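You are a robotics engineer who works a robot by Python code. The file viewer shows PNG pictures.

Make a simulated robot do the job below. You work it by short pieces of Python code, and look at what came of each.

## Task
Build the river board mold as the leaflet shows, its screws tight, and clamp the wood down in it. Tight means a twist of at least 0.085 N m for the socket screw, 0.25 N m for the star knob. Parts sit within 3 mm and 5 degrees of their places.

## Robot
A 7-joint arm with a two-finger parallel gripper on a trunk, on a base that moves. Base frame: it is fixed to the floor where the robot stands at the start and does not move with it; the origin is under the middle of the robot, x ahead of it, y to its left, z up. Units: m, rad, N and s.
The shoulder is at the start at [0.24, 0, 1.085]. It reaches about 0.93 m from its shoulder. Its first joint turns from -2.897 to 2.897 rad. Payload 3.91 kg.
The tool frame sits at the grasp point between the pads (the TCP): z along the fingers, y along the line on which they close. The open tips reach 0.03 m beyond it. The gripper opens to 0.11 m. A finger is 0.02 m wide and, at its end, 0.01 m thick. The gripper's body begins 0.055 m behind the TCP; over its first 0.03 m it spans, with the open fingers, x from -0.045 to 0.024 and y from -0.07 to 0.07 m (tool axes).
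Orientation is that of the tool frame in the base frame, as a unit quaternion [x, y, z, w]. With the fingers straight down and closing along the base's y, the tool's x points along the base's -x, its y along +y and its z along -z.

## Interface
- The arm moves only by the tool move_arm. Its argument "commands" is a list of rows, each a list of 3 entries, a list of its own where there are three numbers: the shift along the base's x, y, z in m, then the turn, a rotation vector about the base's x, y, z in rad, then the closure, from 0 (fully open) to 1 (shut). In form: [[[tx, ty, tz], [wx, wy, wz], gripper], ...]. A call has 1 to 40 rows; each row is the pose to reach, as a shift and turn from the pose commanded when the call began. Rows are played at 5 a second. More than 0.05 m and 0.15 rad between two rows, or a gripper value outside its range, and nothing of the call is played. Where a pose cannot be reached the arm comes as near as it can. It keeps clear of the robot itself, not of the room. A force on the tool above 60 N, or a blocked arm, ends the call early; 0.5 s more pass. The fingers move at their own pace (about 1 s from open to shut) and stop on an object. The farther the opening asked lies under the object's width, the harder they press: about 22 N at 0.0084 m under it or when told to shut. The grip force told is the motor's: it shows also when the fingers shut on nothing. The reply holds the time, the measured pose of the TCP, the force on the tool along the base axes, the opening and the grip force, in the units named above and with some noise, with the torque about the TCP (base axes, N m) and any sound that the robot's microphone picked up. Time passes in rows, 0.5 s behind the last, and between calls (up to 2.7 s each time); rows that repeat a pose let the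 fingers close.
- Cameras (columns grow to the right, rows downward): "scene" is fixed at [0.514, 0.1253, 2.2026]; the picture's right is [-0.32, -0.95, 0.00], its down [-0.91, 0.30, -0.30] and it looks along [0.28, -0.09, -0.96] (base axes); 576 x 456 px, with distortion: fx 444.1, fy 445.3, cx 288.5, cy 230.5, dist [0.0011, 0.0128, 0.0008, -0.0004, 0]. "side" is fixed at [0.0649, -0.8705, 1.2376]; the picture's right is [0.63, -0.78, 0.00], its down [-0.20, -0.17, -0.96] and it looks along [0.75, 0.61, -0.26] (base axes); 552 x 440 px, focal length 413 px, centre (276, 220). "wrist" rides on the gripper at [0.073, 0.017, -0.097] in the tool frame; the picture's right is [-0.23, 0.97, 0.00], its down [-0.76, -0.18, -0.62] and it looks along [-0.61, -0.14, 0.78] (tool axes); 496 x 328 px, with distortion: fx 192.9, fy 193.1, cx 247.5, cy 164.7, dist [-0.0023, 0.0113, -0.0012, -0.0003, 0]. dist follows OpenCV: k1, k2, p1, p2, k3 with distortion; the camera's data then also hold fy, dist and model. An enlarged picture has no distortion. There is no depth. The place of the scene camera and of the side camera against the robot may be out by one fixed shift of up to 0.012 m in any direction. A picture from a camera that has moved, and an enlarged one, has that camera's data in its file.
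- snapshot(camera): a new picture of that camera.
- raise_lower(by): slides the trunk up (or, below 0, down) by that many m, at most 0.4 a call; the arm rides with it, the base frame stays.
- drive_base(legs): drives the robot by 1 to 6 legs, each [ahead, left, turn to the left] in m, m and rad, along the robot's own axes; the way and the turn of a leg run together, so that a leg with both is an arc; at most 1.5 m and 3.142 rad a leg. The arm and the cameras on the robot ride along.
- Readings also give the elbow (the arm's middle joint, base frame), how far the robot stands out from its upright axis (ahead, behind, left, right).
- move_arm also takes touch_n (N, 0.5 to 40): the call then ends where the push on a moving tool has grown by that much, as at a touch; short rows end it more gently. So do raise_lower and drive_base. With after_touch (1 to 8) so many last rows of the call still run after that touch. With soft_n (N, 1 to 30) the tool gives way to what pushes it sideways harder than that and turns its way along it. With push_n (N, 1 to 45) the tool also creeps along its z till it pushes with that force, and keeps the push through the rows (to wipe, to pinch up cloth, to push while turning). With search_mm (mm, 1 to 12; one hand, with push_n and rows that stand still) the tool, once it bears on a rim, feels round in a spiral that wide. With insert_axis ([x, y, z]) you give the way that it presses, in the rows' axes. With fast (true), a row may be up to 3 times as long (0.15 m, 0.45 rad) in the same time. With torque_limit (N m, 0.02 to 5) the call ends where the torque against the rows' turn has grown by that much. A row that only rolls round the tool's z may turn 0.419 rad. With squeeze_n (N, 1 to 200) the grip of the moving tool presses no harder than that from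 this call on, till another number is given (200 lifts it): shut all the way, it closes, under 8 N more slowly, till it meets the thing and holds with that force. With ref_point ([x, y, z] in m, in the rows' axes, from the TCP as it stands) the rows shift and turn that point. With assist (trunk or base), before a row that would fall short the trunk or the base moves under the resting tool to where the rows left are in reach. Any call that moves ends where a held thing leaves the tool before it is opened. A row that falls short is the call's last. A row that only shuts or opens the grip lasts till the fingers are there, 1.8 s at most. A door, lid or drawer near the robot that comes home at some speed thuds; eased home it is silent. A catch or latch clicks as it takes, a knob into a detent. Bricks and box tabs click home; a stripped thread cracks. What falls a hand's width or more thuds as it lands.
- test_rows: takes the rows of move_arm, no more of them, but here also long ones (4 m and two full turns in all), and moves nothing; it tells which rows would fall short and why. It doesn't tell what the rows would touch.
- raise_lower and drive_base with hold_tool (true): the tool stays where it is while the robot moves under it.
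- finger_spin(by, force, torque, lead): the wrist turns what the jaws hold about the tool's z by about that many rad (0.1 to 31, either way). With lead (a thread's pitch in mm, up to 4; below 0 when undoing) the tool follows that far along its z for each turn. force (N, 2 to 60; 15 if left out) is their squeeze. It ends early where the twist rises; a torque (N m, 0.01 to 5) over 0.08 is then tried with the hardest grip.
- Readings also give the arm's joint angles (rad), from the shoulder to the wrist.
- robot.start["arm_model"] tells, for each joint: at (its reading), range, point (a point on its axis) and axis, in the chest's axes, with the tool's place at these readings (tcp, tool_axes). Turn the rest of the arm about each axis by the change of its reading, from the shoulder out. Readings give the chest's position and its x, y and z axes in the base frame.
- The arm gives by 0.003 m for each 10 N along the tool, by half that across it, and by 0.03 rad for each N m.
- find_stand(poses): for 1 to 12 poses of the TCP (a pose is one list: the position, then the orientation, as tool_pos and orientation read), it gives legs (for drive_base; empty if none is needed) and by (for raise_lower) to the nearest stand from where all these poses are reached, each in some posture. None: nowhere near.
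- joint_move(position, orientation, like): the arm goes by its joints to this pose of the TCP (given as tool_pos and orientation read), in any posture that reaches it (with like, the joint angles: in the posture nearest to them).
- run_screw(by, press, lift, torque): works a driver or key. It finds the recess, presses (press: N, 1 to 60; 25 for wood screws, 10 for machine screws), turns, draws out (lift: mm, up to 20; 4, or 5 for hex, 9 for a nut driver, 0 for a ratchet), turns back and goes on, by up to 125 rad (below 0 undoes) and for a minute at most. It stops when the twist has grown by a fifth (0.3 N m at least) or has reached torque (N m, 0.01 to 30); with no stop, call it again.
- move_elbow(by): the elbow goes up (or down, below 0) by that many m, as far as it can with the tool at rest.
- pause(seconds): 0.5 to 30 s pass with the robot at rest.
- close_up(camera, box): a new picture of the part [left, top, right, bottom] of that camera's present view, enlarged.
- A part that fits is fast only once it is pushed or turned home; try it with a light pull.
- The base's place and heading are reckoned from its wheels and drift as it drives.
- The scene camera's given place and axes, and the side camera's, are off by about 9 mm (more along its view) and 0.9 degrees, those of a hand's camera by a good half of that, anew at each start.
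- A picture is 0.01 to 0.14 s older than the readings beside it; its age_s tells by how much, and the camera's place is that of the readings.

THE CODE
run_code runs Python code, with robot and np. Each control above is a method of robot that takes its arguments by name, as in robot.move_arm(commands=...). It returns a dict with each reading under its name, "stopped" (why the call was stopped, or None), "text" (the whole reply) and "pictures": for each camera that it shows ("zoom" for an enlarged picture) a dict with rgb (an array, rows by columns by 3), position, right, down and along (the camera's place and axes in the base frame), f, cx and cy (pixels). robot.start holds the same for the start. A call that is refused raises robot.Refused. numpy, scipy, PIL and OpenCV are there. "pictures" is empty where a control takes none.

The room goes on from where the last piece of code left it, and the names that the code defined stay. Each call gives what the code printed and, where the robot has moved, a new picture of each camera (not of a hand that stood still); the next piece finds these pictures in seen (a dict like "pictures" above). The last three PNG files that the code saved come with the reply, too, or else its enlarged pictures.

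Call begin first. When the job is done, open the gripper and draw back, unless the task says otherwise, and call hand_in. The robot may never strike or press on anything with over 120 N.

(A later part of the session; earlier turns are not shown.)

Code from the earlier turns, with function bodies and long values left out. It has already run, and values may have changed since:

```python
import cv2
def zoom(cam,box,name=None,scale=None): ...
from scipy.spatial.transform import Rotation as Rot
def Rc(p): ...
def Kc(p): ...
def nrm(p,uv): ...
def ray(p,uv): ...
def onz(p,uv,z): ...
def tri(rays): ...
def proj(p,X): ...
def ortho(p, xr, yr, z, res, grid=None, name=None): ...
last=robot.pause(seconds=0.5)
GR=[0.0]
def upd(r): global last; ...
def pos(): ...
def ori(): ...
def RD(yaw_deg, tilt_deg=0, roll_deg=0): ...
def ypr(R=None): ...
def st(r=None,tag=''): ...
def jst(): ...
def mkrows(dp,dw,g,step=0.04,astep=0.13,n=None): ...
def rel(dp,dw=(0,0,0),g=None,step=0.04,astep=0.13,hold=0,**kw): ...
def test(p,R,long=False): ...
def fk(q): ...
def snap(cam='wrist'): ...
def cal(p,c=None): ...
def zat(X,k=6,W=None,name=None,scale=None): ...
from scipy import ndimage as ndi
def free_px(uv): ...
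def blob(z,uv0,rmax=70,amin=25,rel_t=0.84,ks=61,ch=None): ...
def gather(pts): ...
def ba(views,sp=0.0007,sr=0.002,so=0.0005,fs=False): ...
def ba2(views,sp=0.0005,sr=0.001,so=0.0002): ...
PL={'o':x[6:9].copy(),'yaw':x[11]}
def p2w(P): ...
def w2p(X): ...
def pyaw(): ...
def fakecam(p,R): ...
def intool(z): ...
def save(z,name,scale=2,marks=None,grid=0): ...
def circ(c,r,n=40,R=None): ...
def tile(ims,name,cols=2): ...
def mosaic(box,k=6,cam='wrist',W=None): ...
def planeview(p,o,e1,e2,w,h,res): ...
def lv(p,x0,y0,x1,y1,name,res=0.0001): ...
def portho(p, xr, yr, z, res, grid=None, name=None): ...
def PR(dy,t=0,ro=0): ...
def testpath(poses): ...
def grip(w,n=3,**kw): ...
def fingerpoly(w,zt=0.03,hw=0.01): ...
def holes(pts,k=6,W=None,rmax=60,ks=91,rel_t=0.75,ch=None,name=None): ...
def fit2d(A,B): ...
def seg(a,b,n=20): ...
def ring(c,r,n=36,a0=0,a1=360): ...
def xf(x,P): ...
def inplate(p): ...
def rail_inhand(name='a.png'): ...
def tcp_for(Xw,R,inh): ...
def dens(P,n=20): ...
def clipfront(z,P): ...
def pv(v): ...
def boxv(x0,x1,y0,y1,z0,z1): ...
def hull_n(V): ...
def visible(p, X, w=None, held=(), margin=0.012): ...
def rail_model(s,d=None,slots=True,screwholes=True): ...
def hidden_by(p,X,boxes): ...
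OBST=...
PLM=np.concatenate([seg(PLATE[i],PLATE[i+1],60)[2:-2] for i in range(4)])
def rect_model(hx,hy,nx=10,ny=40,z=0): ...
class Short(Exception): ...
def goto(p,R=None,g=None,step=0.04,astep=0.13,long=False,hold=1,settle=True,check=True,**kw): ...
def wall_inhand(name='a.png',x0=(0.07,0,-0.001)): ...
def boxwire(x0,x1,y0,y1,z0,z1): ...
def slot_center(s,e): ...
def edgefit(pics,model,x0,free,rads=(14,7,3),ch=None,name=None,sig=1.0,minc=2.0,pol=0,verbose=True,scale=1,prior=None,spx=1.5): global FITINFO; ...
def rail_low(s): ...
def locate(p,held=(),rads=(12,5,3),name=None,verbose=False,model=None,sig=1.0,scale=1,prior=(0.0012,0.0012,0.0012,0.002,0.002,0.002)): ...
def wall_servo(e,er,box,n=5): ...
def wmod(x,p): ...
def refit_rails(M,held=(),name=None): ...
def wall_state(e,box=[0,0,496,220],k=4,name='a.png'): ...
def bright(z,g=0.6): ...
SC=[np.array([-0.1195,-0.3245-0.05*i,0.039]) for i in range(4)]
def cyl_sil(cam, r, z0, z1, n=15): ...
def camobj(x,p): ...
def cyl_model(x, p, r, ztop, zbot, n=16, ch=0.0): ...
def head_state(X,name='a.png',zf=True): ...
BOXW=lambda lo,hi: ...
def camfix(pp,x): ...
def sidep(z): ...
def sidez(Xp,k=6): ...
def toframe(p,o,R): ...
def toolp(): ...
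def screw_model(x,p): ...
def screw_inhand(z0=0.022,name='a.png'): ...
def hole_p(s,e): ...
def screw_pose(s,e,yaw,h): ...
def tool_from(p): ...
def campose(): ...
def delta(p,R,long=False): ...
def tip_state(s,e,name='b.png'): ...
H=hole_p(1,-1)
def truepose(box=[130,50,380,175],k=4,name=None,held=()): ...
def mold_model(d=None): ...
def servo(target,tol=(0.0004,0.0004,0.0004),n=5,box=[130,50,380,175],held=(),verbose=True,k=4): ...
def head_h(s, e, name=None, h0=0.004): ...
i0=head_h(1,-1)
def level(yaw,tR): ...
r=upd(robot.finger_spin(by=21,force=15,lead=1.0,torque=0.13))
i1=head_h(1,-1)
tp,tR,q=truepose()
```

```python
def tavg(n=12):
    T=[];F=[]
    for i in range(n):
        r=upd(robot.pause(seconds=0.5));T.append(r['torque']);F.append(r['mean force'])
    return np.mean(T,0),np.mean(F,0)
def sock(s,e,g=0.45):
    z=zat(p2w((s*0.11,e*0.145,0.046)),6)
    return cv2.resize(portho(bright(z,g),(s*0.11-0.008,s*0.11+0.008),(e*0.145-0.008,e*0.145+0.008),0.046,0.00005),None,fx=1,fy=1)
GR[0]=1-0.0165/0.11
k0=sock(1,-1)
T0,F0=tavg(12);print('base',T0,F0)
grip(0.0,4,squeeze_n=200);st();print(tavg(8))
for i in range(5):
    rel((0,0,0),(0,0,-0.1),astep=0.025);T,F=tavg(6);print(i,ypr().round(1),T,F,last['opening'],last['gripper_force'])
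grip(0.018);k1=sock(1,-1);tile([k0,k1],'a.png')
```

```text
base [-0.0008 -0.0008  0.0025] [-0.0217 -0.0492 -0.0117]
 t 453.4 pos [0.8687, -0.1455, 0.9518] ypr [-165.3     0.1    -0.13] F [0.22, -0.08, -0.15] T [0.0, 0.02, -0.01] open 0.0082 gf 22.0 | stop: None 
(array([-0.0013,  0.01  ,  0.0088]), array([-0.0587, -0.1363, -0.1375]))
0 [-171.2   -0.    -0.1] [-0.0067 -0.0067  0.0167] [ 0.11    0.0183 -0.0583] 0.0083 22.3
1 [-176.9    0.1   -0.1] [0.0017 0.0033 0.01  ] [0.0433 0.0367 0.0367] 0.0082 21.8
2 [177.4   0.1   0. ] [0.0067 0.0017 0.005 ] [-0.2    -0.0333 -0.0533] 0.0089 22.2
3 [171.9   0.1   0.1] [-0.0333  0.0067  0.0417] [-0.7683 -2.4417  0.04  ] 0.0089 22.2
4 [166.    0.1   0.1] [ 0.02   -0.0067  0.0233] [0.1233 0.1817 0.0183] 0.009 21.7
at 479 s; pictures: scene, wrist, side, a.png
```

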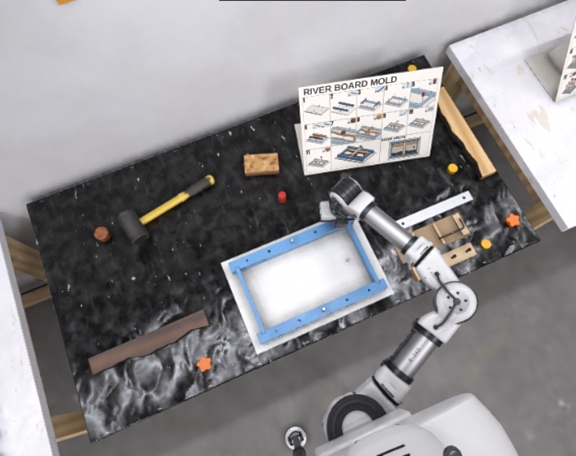

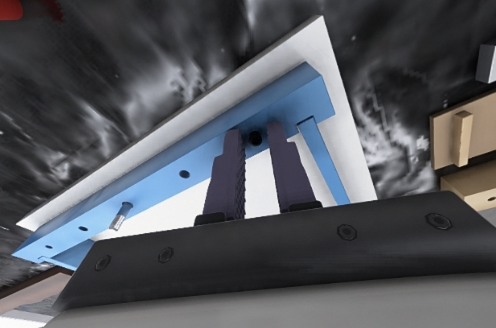

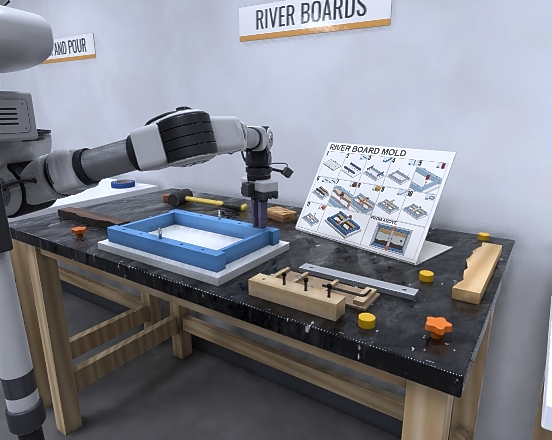

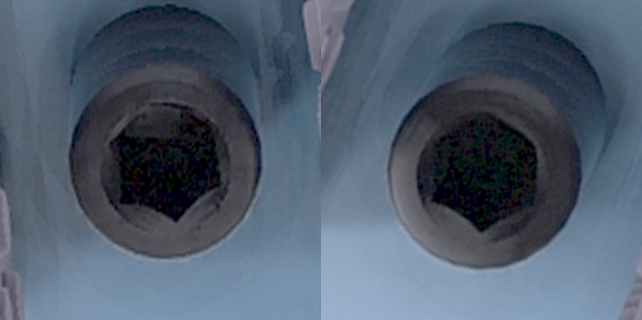

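```python
def twist(lim,ang=1.2,per=0.15,back=True):
    grip(0.0,4,squeeze_n=200);y0=ypr()[0]
    r=rel((0,0,0),(0,0,-ang),astep=per,torque_limit=lim);y1=ypr()[0];d=(y0-y1+180)%360-180
    print('limit',lim,'rolled',round(d,1),'T',r['torque'],'F',r['contact_force'],'open',r['opening'],'|',r['stopped'],'|',[l for l in r['text'].split('\n') if 'sound' in l or 'hear' in l])
    grip(0.018)
    if back: rel((0,0,0),(0,0,np.radians(d)),astep=0.3,hold=1)
    return r
rel((0,0,0),(0,0,np.radians(20)),astep=0.3,hold=1)
tp,tR,q=truepose();print(tp*1e3,ypr(tR))
ks=[sock(1,-1)]
for lim in (0.09,0.11,0.13,0.15):
    twist(lim);upd(robot.pause(seconds=0.5));ks.append(sock(1,-1))
tile(ks,'a.png',5)
```

```text
[ 110.2958 -145.1025   70.5861] [-179.1126    0.2504    0.2127]
limit 0.09 rolled 9.9 T [-0.04, 0.0, 0.0] F [0.7, 0.6, 0.8] open 0.0088 | stopped in row 3: the torque grew by the amount asked; the commanded pose is now the measured one | []
limit 0.11 rolled 16.4 T [0.01, 0.03, 0.01] F [-0.3, 0.0, 0.0] open 0.0082 | stopped in row 3: the torque grew by the amount asked; the commanded pose is now the measured one | []
limit 0.13 rolled 29.4 T [0.01, 0.04, -0.03] F [-0.8, 0.9, 0.1] open 0.0078 | stopped in row 5: the torque grew by the amount asked; the commanded pose is now the measured one | []
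limit 0.15 rolled 68.8 T [-0.06, 0.0, 0.07] F [-1.3, -1.5, 0.6] open 0.0085 | None | []
at 502 s; pictures: scene, wrist, side, a.png
```

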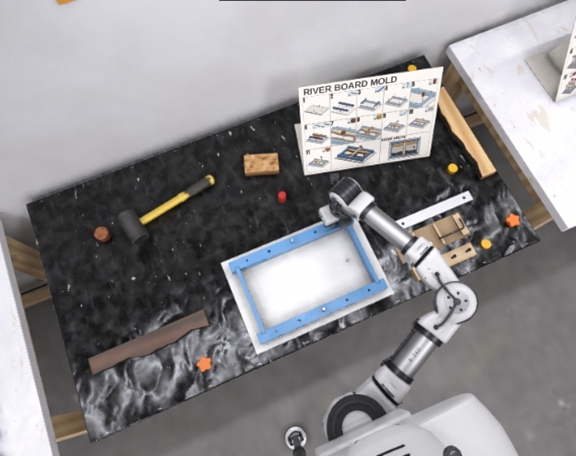

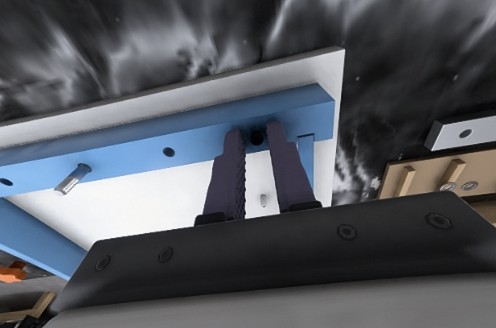

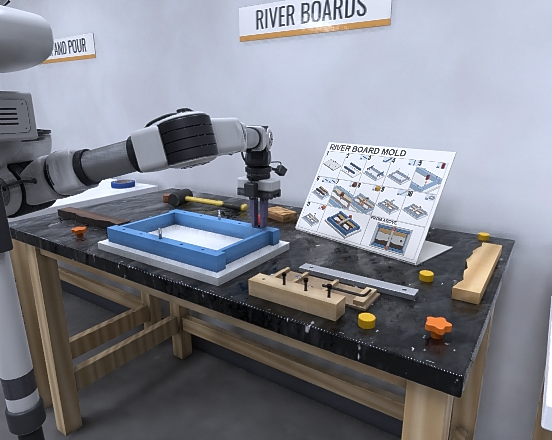

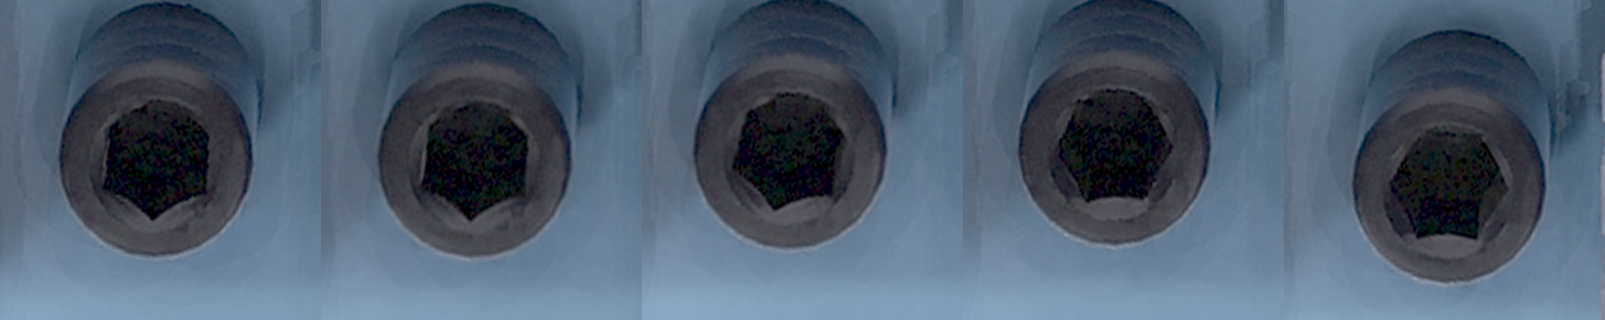

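```python
def sock_angle(s,e,ret=False):
    z=zat(p2w((s*0.11,e*0.145,0.046)),6);pp=inplate(z)
    x=edgefit(bright(pp),lambda x,p:cyl_model(x,p,0.00495,0,-0.006,24,0.0004)[:16+24],[s*0.11,e*0.145,0.046,0,0,0],[0,1],rads=(14,6,3),verbose=False)
    c=x[:3];q=dict(pp);q['rgb']=bright(z,0.45)['rgb']
    im=ortho(q,(c[0]-0.006,c[0]+0.006),(c[1]-0.006,c[1]+0.006),0.0457,0.00005)
    g=ndi.gaussian_filter(im.astype(float).mean(2),2)
    a=np.radians(np.arange(0,360,2.));rr=np.linspace(48,58,6)
    pr=np.mean([ndi.map_coordinates(g,[120-r*np.cos(a),120+r*np.sin(a)],order=1) for r in rr],0)   # clockwise from up
    h=(-(pr-pr.mean())*np.exp(6j*a)).sum();ang=np.degrees(np.angle(h))/6%60
    for k in range(6):
        t=np.radians(ang+60*k);cv2.circle(im,(int(120+62*np.sin(t)),int(120-62*np.cos(t))),2,(0,255,0),-1)
    return ang,im
a0,im=sock_angle(1,-1);ims=[im];print(a0)
for lim in (0.03,0.04,0.05,0.06):
    y0=ypr()[0];r=rel((0,0,0),(0,0,-1.2),astep=0.15,torque_limit=lim);d=(y0-ypr()[0]+180)%360-180;print('free roll',lim,round(d),r['stopped']);rel((0,0,0),(0,0,np.radians(d)),astep=0.3,hold=1)
for i in range(5):
    twist(0.25,ang=0.6,per=0.15);upd(robot.pause(seconds=0.5));a,im=sock_angle(1,-1);ims.append(im);print('socket',round(a,1),'turned',round((a-a0+10)%60-10,1));a0=a
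tile(ims,'a.png',6)
```

```text
33.853712387403775
free roll 0.03 69 None
free roll 0.04 69 None
free roll 0.05 69 None
free roll 0.06 69 None
limit 0.25 rolled 34.5 T [-0.05, 0.0, 0.06] F [-0.1, 0.4, 0.4] open 0.0079 | None | []
socket 33.9 turned 0.0
limit 0.25 rolled 34.5 T [0.03, -0.04, 0.07] F [0.8, 2.7, 0.3] open 0.0079 | None | []
socket 32.5 turned -1.4
limit 0.25 rolled 34.2 T [0.05, -0.02, -0.01] F [2.4, 1.7, 0.7] open 0.0081 | None | []
socket 34.3 turned 1.8
limit 0.25 rolled 34.4 T [0.03, 0.04, 0.02] F [-2.0, 0.8, -0.4] open 0.0078 | None | []
socket 34.1 turned -0.2
limit 0.25 rolled 34.7 T [-0.02, 0.04, 0.05] F [-0.9, -3.0, 1.5] open 0.0076 | None | []
socket 33.2 turned -0.9
at 542 s; pictures: scene, wrist, side, a.png
```

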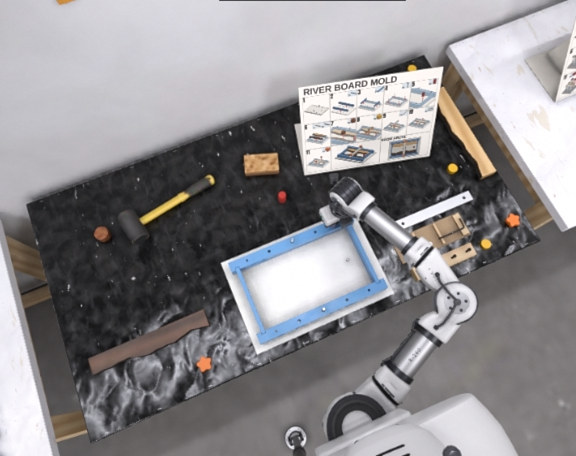

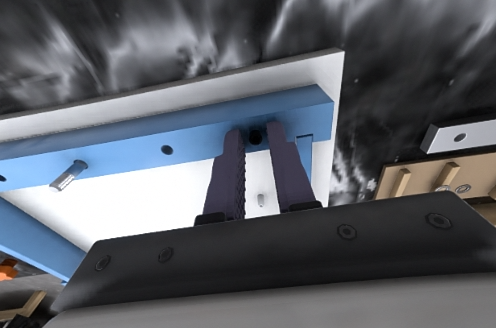

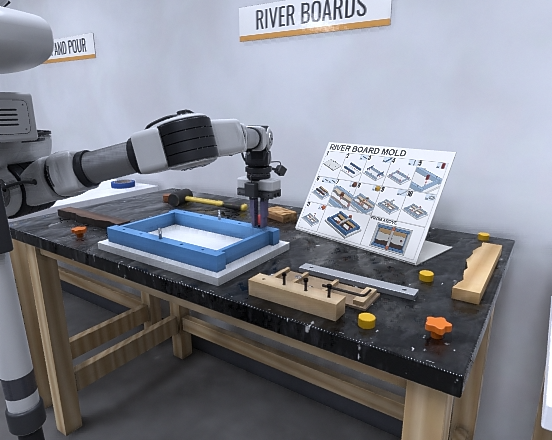

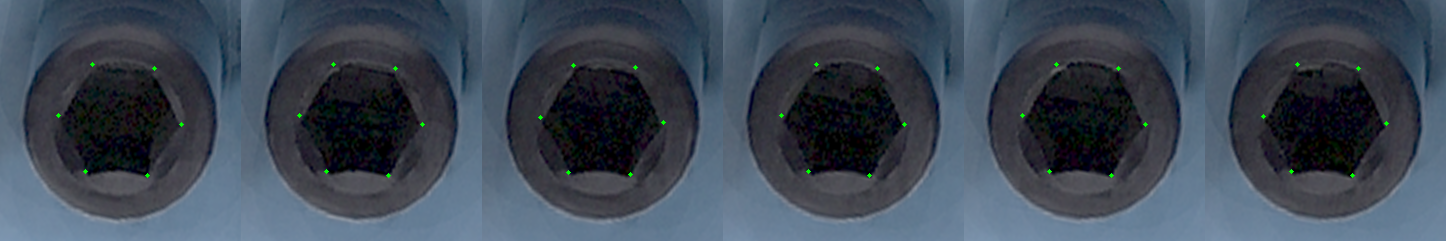

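```python
for lim in (0.12,0.13):
    twist(lim,ang=0.8);upd(robot.pause(seconds=0.5));a,im=sock_angle(1,-1);print('socket',round(a,1))
def pick_screw(i,yaw=-179):
    R=PR(yaw);grip(0.03)
    goto(p2w(SC[i]+(0,0,0.10)),R);goto(p2w(SC[i]+(0,0,0.034)),R,step=0.015)
    x,z=head_state(SC[i],name=None);tp,tR=tool_from(inplate(z));h=tR.inv().apply(x[:3]-tp);print('head in tool',h*1e3,FITINFO['inl'])
    assert abs(h[0])<0.004 and abs(h[1])<0.004
    r=rel(ori().apply((h[0],h[1],h[2]-0.0218)),step=0.004,touch_n=3);assert not r['stopped']
    grip(0.0,4);st();assert 0.006<last['opening']<0.0105
    r=rel((0,0,0.045),step=0.005,touch_n=6);assert not r['stopped']
    rel((0,0,0.05));upd(robot.pause(seconds=0.5))
grip(0.022);rel((0,0,0.02),step=0.005);rel((0,0,0.07))
pick_screw(1)
goto(p2w((0.03,0.08,0.16)),PR(-179));st()
xs=screw_inhand()
```

```text
limit 0.12 rolled 41.3 T [-0.02, 0.03, 0.05] F [-0.3, 1.2, -0.1] open 0.0078 | stopped in row 6: the torque grew by the amount asked; the commanded pose is now the measured one | []
socket 34.6
limit 0.13 rolled 45.5 T [-0.02, 0.0, 0.08] F [0.0, -1.6, 1.0] open 0.0079 | None | []
socket 36.2
head in tool [-1.5911 -1.6504 33.0203] 34
 t 565.7 pos [0.6592, -0.3954, 0.9421] ypr [-174.38    0.35    0.21] F [-0.04, 0.2, -0.03] T [0.01, 0.0, 0.02] open 0.0086 gf 21.4 | stop: None 
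 t 572.8 pos [0.7691, 0.0737, 1.0392] ypr [-173.81   -0.23    0.01] F [-0.09, 0.0, -0.12] T [-0.02, 0.03, 0.02] open 0.0086 gf 22.1 | stop: None 
fit n 80 inl 80 med 0.2 t mm [ 0.57 -0.01 22.09] rot deg [ 1.21 -0.18  0.  ] extra [] sd [0.33 0.1  0.51 2.09 2.89]
tip in tool [ 0.3977 -1.1883 78.0778]
at 573 s; pictures: scene, wrist, side, a.png
```

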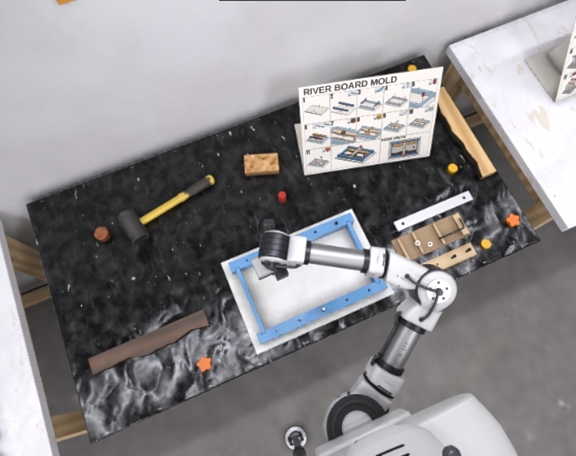

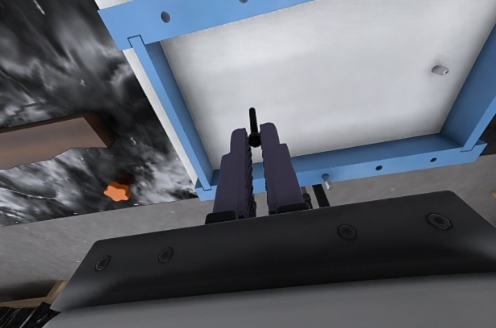

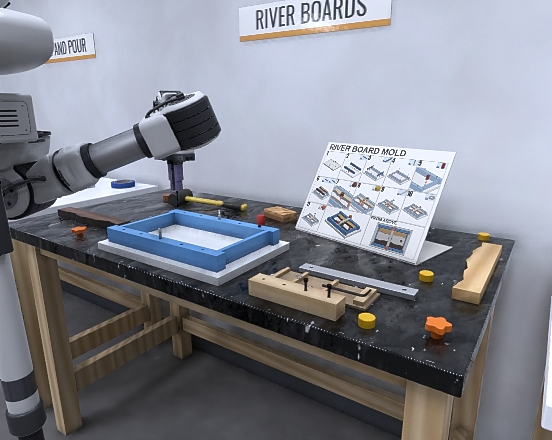

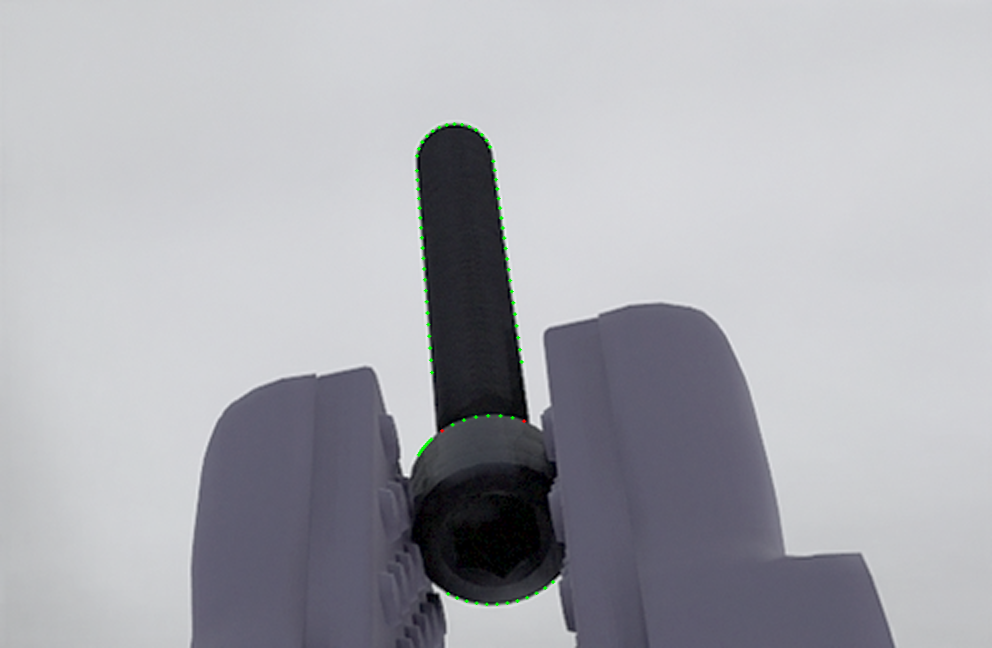

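```python
def insert_screw(s,e,yaw=-179):
    p,R=screw_pose(s,e,yaw,0.02);goto(p,R)
    p,R=screw_pose(s,e,yaw,0.004);goto(p,R,step=0.005)
    bias=(0.5*(np.array([s*0.11,e*0.145,0.04])-hole_p(s,e)))
    for i in range(5):
        er=tip_state(s,e)-bias
        if np.hypot(*er[:2])<0.00055: break
        assert np.hypot(*er[:2])<0.005
        rel(pv((-er[0],-er[1],0))*(1 if i==0 else 0.7),hold=1);upd(robot.pause(seconds=0.5))
    r=rel(pv((-er[0]*0.5,-er[1]*0.5,-0.010)),step=0.001,touch_n=2.5);st()
    if not r['stopped']:
        r=rel((0,0,-0.042),step=0.002,touch_n=4);st()
    upd(robot.pause(seconds=0.5));st()
    tp,tR=tool_from(inplate(cal(snap())));tip=tp+tR.apply(xf(xs,[0,0,0.056]));print('tip',tip*1e3);return tip
tip=insert_screw(1,1)
```

```text
115 109 [0.15 0.16 0.2 ] tip-hole mm [-1.12  0.47  5.57]
113 105 [0.15 0.16 0.19] tip-hole mm [-0.26  0.08  5.42]
 t 579.5 pos [0.8434, 0.1436, 0.9941] ypr [-173.81   -0.29    1.05] F [0.2, -0.7, -0.1] T [-0.01, -0.03, 0.0] open 0.0086 gf 21.9 | stop: None 
 t 583.9 pos [0.8426, 0.1428, 0.9541] ypr [-173.92   -0.29    0.93] F [1.4, 1.5, 2.2] T [0.07, -0.05, -0.02] open 0.0086 gf 21.9 | stop: None 
 t 584.4 pos [0.8425, 0.1428, 0.9541] ypr [-173.92   -0.4     1.05] F [0.68, 1.52, 2.46] T [0.08, -0.03, -0.01] open 0.0086 gf 21.9 | stop: None 
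tip [110.4935 145.1018  -4.6591]
at 584 s; pictures: scene, wrist, side, b.png
```

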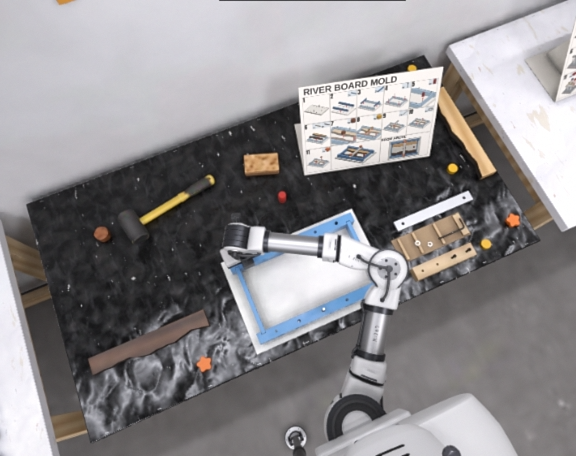

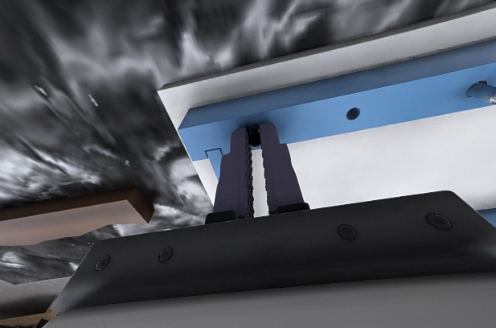

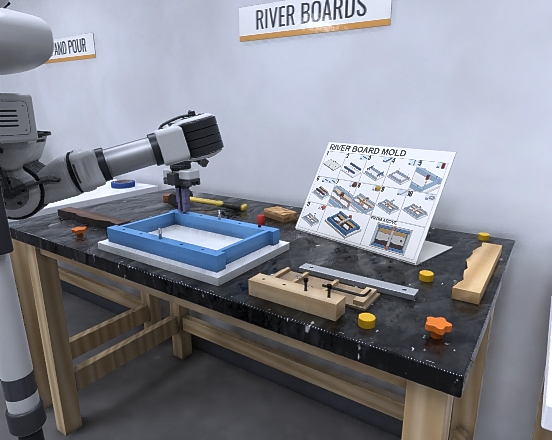

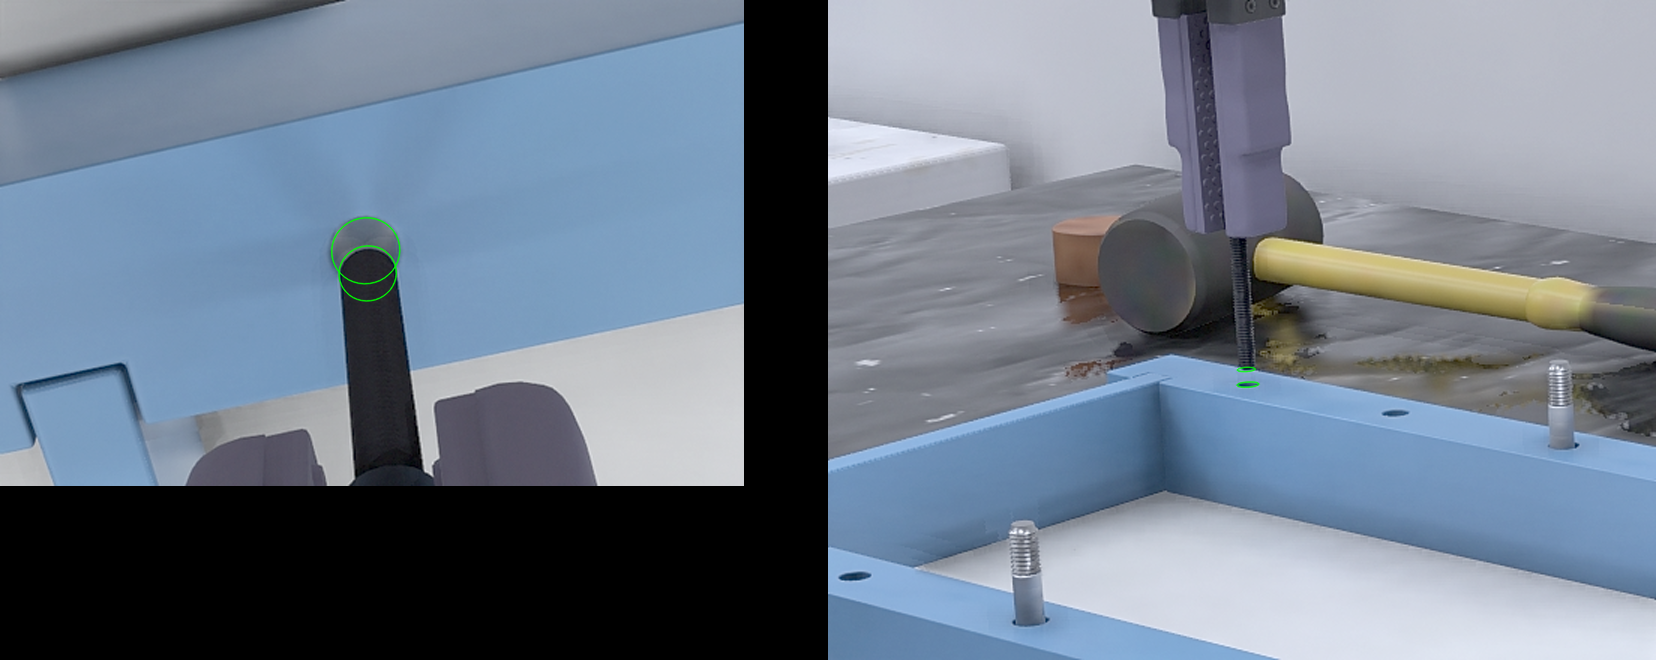

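```python
def spin_home(s,e,yaw=-179):
    grip(0.02);OBST.append(((s*0.11-0.006,e*0.145-0.006,0.04),(s*0.11+0.006,e*0.145+0.006,0.051)))
    goto(p2w((s*0.11,e*0.145,0.0748)),PR(yaw),step=0.003)
    tp,tR,q=servo((s*0.11,e*0.145,0.0749),tol=(0.0006,0.0006,0.0005));jst()
    ims=[head_h(s,e)]
    r=upd(robot.finger_spin(by=12.57,force=15,lead=1.0));print(r['text'].split('chest axes')[1].split('\n',1)[1],r['stopped']);GR[0]=1-last['opening']/0.11
    ims.append(head_h(s,e));tile(ims,'a.png',3)
    if r['stopped']: return ims
    tp,tR,q=truepose();level(ypr(tR)[0],tR)
    tp,tR,q=servo((s*0.11,e*0.145,0.0731),tol=(0.0006,0.0006,0.0005));jst()
    r=upd(robot.finger_spin(by=21,force=15,lead=1.0,torque=0.13));print(r['text'].split('chest axes')[1].split('\n',1)[1],r['stopped']);GR[0]=1-last['opening']/0.11
    ims.append(head_h(s,e));tile(ims,'a.png',3)
    tp,tR,q=truepose();print(tp*1e3,ypr(tR));return ims
spin_home(1,1);
```

```text
servo err [-1.12 -1.08 -0.06] 71 / 89 [-178.94    0.15   -0.33]
  servo err [-0.58  0.26 -0.06] 82 / 88 [-178.94    0.18   -0.3 ]
q [0.756, 1.813, -1.571, 1.794, -1.328, 1.513, 1.007] elbow [0.6563, -0.1677, 1.1735] base [0.1231, 0.0062, 0.079] trunk [-0.602, 0.081]
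fingers rolled: 12.566
strokes: 6 None
  servo err [-0.   -0.83 -1.43] 79 / 87 [179.71   0.25   0.  ]
  servo err [0.36 0.1  0.52] 79 / 86 [179.72   0.27   0.01]
  servo err [ 0.36  0.1  -0.58] 80 / 90 [179.77   0.19   0.05]
  servo err [-0.07 -0.91  0.53] 80 / 88 [179.74   0.24   0.07]
  servo err [ 0.37  0.12 -0.52] 80 / 90 [179.76   0.2   -0.02]
  servo err [ 0.38  0.1  -0.51] 82 / 90 [179.76   0.2   -0.02]
q [0.749, 1.923, -1.663, 1.796, -1.239, 1.412, 1.004] elbow [0.6498, -0.1594, 1.2076] base [0.1231, 0.0062, 0.079] trunk [-0.6, 0.082]
fingers rolled: 20.595
strokes: 8 None
[109.8325 145.872   69.8274] [78.2629  0.8225 -0.0703]
at 706 s; pictures: scene, wrist, side, a.png
```

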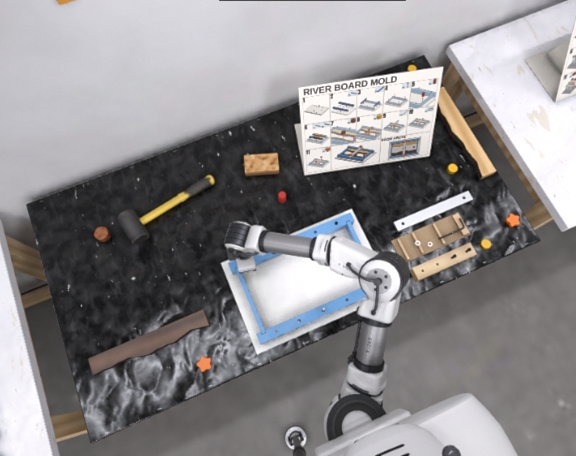

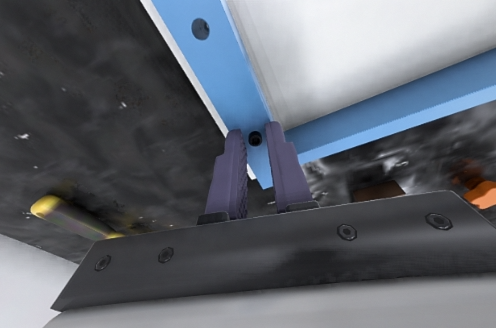

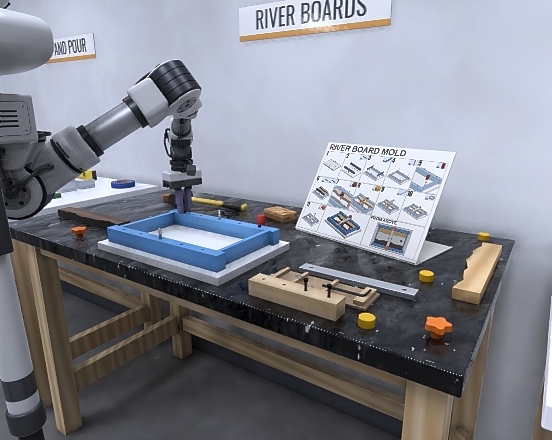

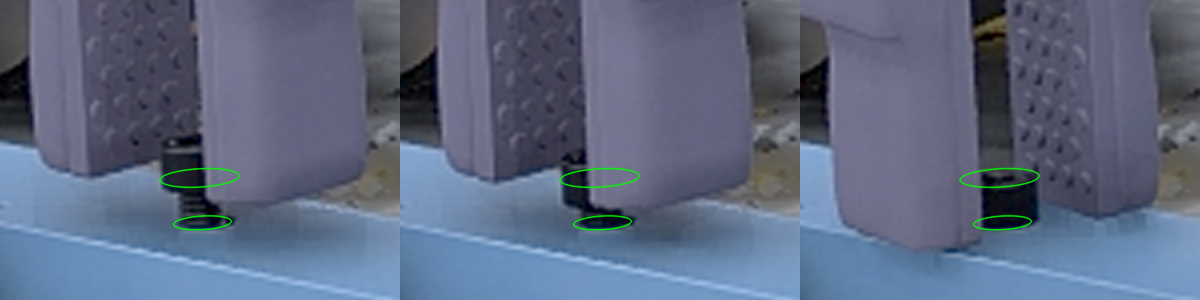

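```python
def final_tight(s,e,yaw=-179):
    grip(0.018);rel((0,0,0.0015),hold=1)
    goto(p2w((s*0.11,e*0.145,0.0712)),PR(yaw),astep=0.14)
    servo((s*0.11,e*0.145,0.0704),tol=(0.0006,0.0006,0.0005),n=3);jst()
    a0,im=sock_angle(s,e);ims=[im];still=0
    for i in range(12):
        twist(0.25,ang=0.7,per=0.15);upd(robot.pause(seconds=0.5));a,im=sock_angle(s,e);ims.append(im);d=(a-a0+10)%60-10;a0=a;print('   turned',round(d,1))
        still=still+1 if abs(d)<3 else 0
        if still>=3: break
    for lim in (0.11,0.12):
        twist(lim,ang=0.8);upd(robot.pause(seconds=0.5));a,im=sock_angle(s,e);ims.append(im);print('   turned',round((a-a0+10)%60-10,1));a0=a
    tile(ims,'a.png',6)
final_tight(1,1)
```

```text
servo err [ 0.02 -0.35 -1.29] 78 / 90 [-178.85    0.03    0.01]
  servo err [ 0.47  0.42 -0.38] 81 / 89 [-178.79    0.02    0.12]
q [0.756, 1.785, -1.553, 1.801, -1.36, 1.538, 1.018] elbow [0.6574, -0.1682, 1.16] base [0.1231, 0.0062, 0.079] trunk [-0.6, 0.083]
limit 0.25 rolled 40.2 T [0.13, -0.04, 0.03] F [1.2, 2.9, 1.2] open 0.009 | None | []
   turned 14.2
limit 0.25 rolled 39.8 T [-0.03, 0.01, 0.09] F [0.0, 0.8, 0.2] open 0.0083 | None | []
   turned 30.8
limit 0.25 rolled 40.0 T [0.09, -0.01, 0.07] F [-0.5, 0.6, 0.4] open 0.0086 | None | []
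   turned 1.4
limit 0.25 rolled 40.0 T [-0.02, 0.03, 0.02] F [0.2, 0.5, 0.2] open 0.0086 | None | []
   turned 0.2
limit 0.25 rolled 39.9 T [0.03, -0.09, 0.07] F [0.9, 3.0, 0.8] open 0.0085 | None | []
   turned 2.1
limit 0.11 rolled 46.0 T [0.12, -0.05, 0.08] F [2.1, 3.7, 1.0] open 0.0087 | None | []
   turned 0.4
limit 0.12 rolled 45.6 T [0.09, -0.03, 0.08] F [1.5, 3.5, -0.4] open 0.0088 | None | []
   turned 0.5
at 754 s; pictures: scene, wrist, side, a.png
```

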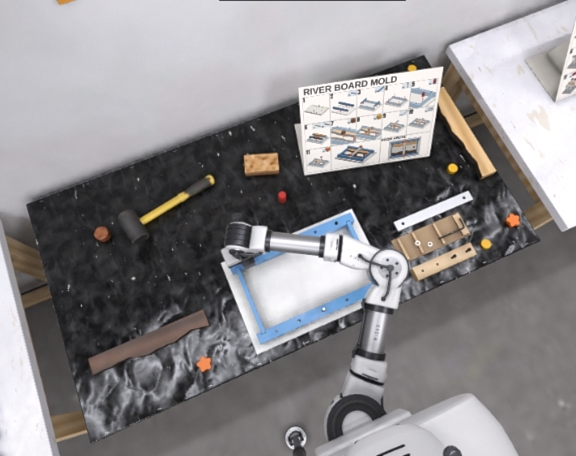

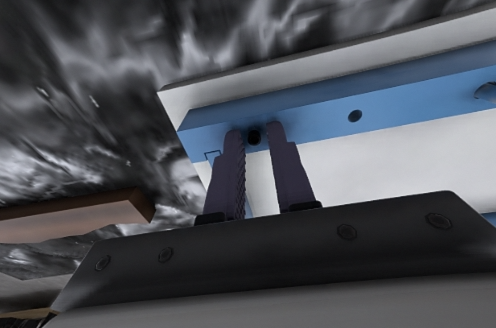

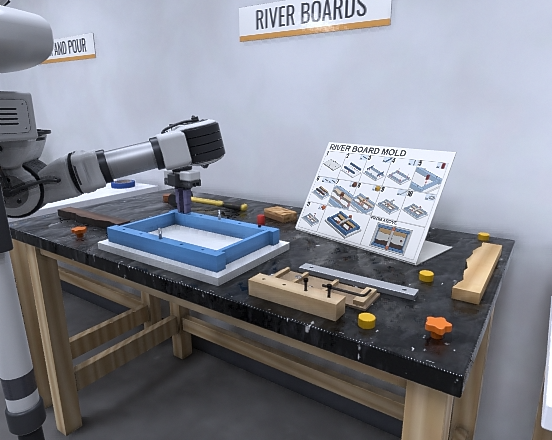

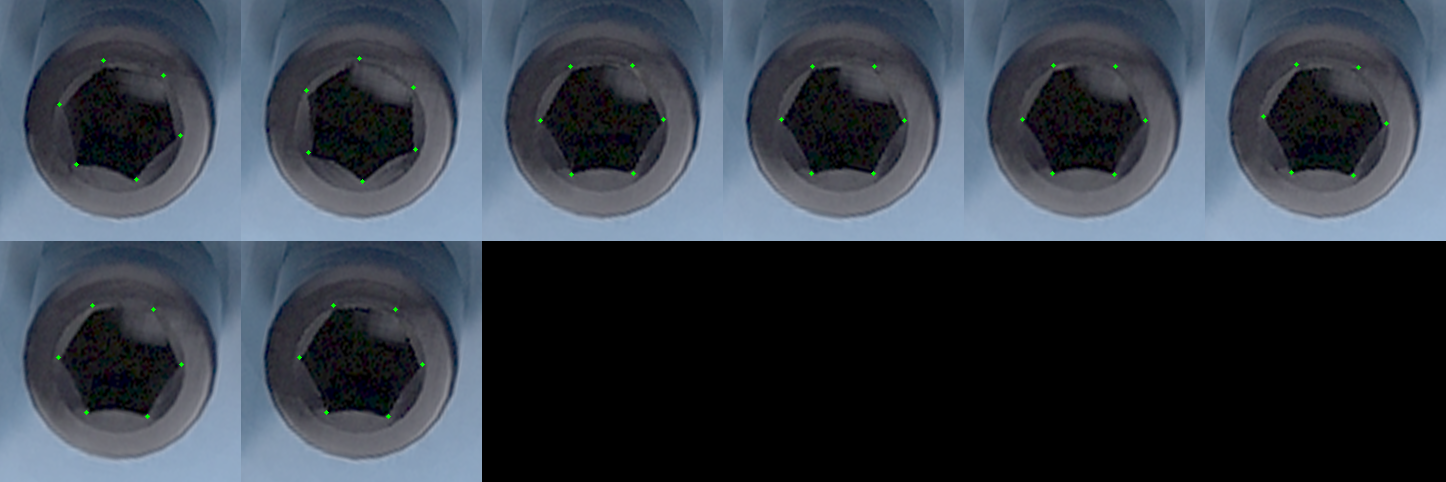

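```python
s,e=1,1
a0,im=sock_angle(s,e)
for off,lim,ang,per in [(0,0.09,0.8,0.15),(0,0.10,0.8,0.15),(20,0.12,0.8,0.15),(20,0.12,0.8,0.15),(20,0.12,0.8,0.15),(0,0.13,1.6,0.15),(0,0.13,1.6,0.35),(0,0.13,1.6,0.35)]:
    if off: rel((0,0,0),(0,0,np.radians(off)),astep=0.3,hold=1)
    twist(lim,ang=ang,per=per);upd(robot.pause(seconds=0.5));a,im=sock_angle(s,e);print('   yaw',ypr()[0].round(),'socket',round(a,1),'turned',round((a-a0+10)%60-10,1));a0=a
tp,tR,q=truepose();print(tp*1e3,ypr(tR))
```

```text
limit 0.09 rolled 45.9 T [0.03, -0.07, 0.06] F [3.1, 2.3, -0.1] open 0.0088 | None | []
   yaw -175.0 socket 34.3 turned 1.0
limit 0.1 rolled 42.0 T [0.05, -0.01, 0.02] F [1.3, 0.7, 0.6] open 0.0075 | stopped in row 6: the torque grew by the amount asked; the commanded pose is now the measured one | []
   yaw -174.0 socket 36.0 turned 1.7
limit 0.12 rolled 45.9 T [0.01, 0.03, -0.03] F [-2.5, -0.3, 2.1] open 0.0082 | None | []
   yaw -154.0 socket 37.3 turned 1.4
limit 0.12 rolled 22.2 T [-0.08, -0.01, 0.02] F [-0.2, -1.7, 0.2] open 0.0082 | stopped in row 5: the torque grew by the amount asked; the commanded pose is now the measured one | []
   yaw -134.0 socket 33.9 turned -3.4
limit 0.12 rolled 44.4 T [0.05, 0.02, 0.04] F [-0.5, 0.4, 0.2] open 0.0079 | stopped in row 6: the torque grew by the amount asked; the commanded pose is now the measured one | []
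   yaw -113.0 socket 40.1 turned 6.2
limit 0.13 rolled 45.6 T [0.02, -0.01, 0.05] F [-0.1, 0.5, 0.5] open 0.008 | stopped in row 7: the torque grew by the amount asked; the commanded pose is now the measured one | []
   yaw -113.0 socket 40.6 turned 0.5
limit 0.13 rolled 91.8 T [0.1, -0.03, -0.02] F [0.7, 3.3, -0.3] open 0.0082 | None | []
   yaw -114.0 socket 41.5 turned 0.9
limit 0.13 rolled 91.9 T [0.06, -0.01, -0.01] F [0.9, 2.6, -0.5] open 0.0082 | None | []
   yaw -113.0 socket 43.9 turned 2.3
[108.6857 144.0792  71.7505] [-118.1523    0.3734    0.1092]
at 806 s; pictures: scene, wrist, side, 1452_zoom.png, 1453_zoom.png, 1454_zoom.png
```

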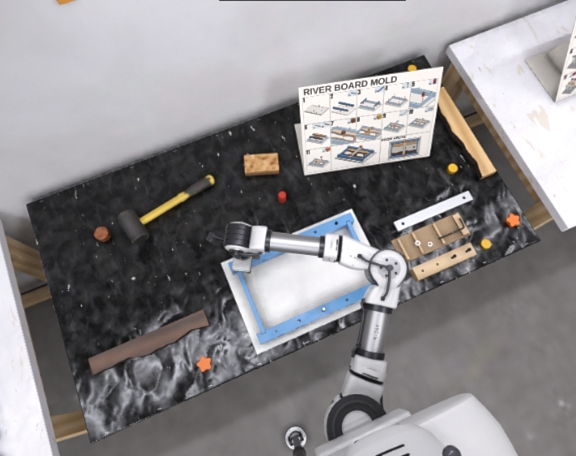

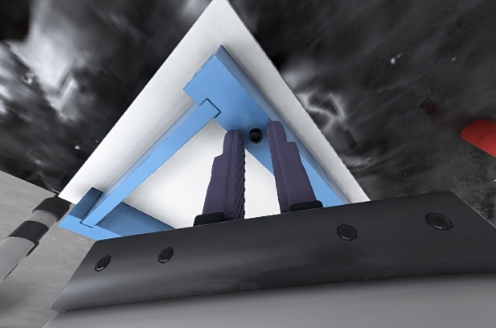

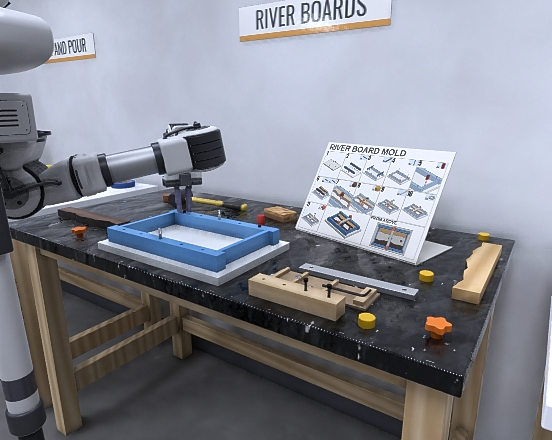

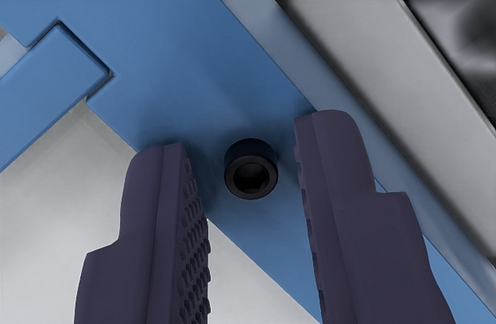

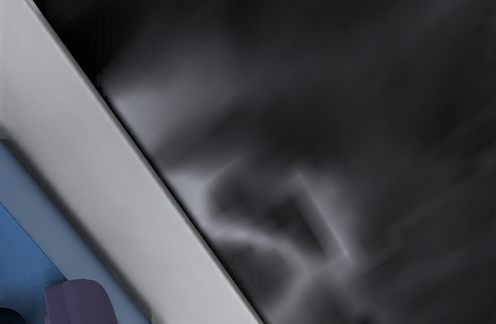

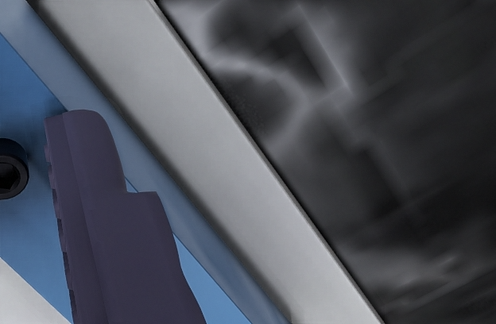

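```python
grip(0.022);rel((0,0,0.02),step=0.005);rel((0,0,0.08))
goto(p2w((-0.05,-0.2,0.17)),PR(-179))
pick_screw(2)
goto(p2w((-0.03,-0.10,0.16)),PR(-179));st()
xs=screw_inhand()
tip=insert_screw(-1,-1);jst()
```

```text
head in tool [-2.5522  0.5546 32.9664] 33
 t 819.9 pos [0.6634, -0.4461, 0.9429] ypr [-174.04   -0.23   -0.1 ] F [0.01, 0.18, -0.27] T [-0.03, -0.05, 0.01] open 0.0088 gf 22.0 | stop: None 
 t 826.2 pos [0.7222, -0.1131, 1.0425] ypr [-174.04   -0.23   -0.1 ] F [0.36, 0.2, -0.11] T [0.0, -0.03, -0.01] open 0.0088 gf 22.9 | stop: None 
fit n 82 inl 82 med 0.22 t mm [ 0.16  0.05 22.14] rot deg [ 1.65 -0.69  0.  ] extra [] sd [0.32 0.09 0.51 2.04 2.78]
tip in tool [-0.5092 -1.5579 78.1146]
92 92 [0.16 0.16 0.21] tip-hole mm [ 1.44 -0.45  4.12]
96 90 [0.16 0.16 0.21] tip-hole mm [0.05 0.13 3.85]
 t 833.2 pos [0.6488, -0.1644, 0.993] ypr [-173.57   -0.71    1.65] F [0.1, -0.4, 0.2] T [0.0, -0.02, 0.0] open 0.0088 gf 22.2 | stop: None 
 t 838.0 pos [0.6494, -0.163, 0.9538] ypr [-173.56   -0.83    1.65] F [0.4, 0.4, 0.5] T [-0.04, -0.01, -0.01] open 0.0088 gf 22.0 | stop: stopped in row 21: the force on the tool changed by as much as was asked; the commanded pose now lies on the row's line, as far along as the tool got 
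 t 838.5 pos [0.6494, -0.163, 0.9538] ypr [-173.57   -0.71    1.65] F [-0.02, -0.56, 0.21] T [0.0, -0.01, -0.01] open 0.0088 gf 21.9 | stop: None 
tip [-110.5661 -143.4244   -6.254 ]
q [1.85, 1.766, -1.421, 2.339, -1.36, 1.541, 0.471] elbow [0.3252, -0.327, 1.1602] base [0.1231, 0.0062, 0.079] trunk [-0.601, 0.081]
at 839 s; pictures: scene, wrist, side, a.png, b.png
```

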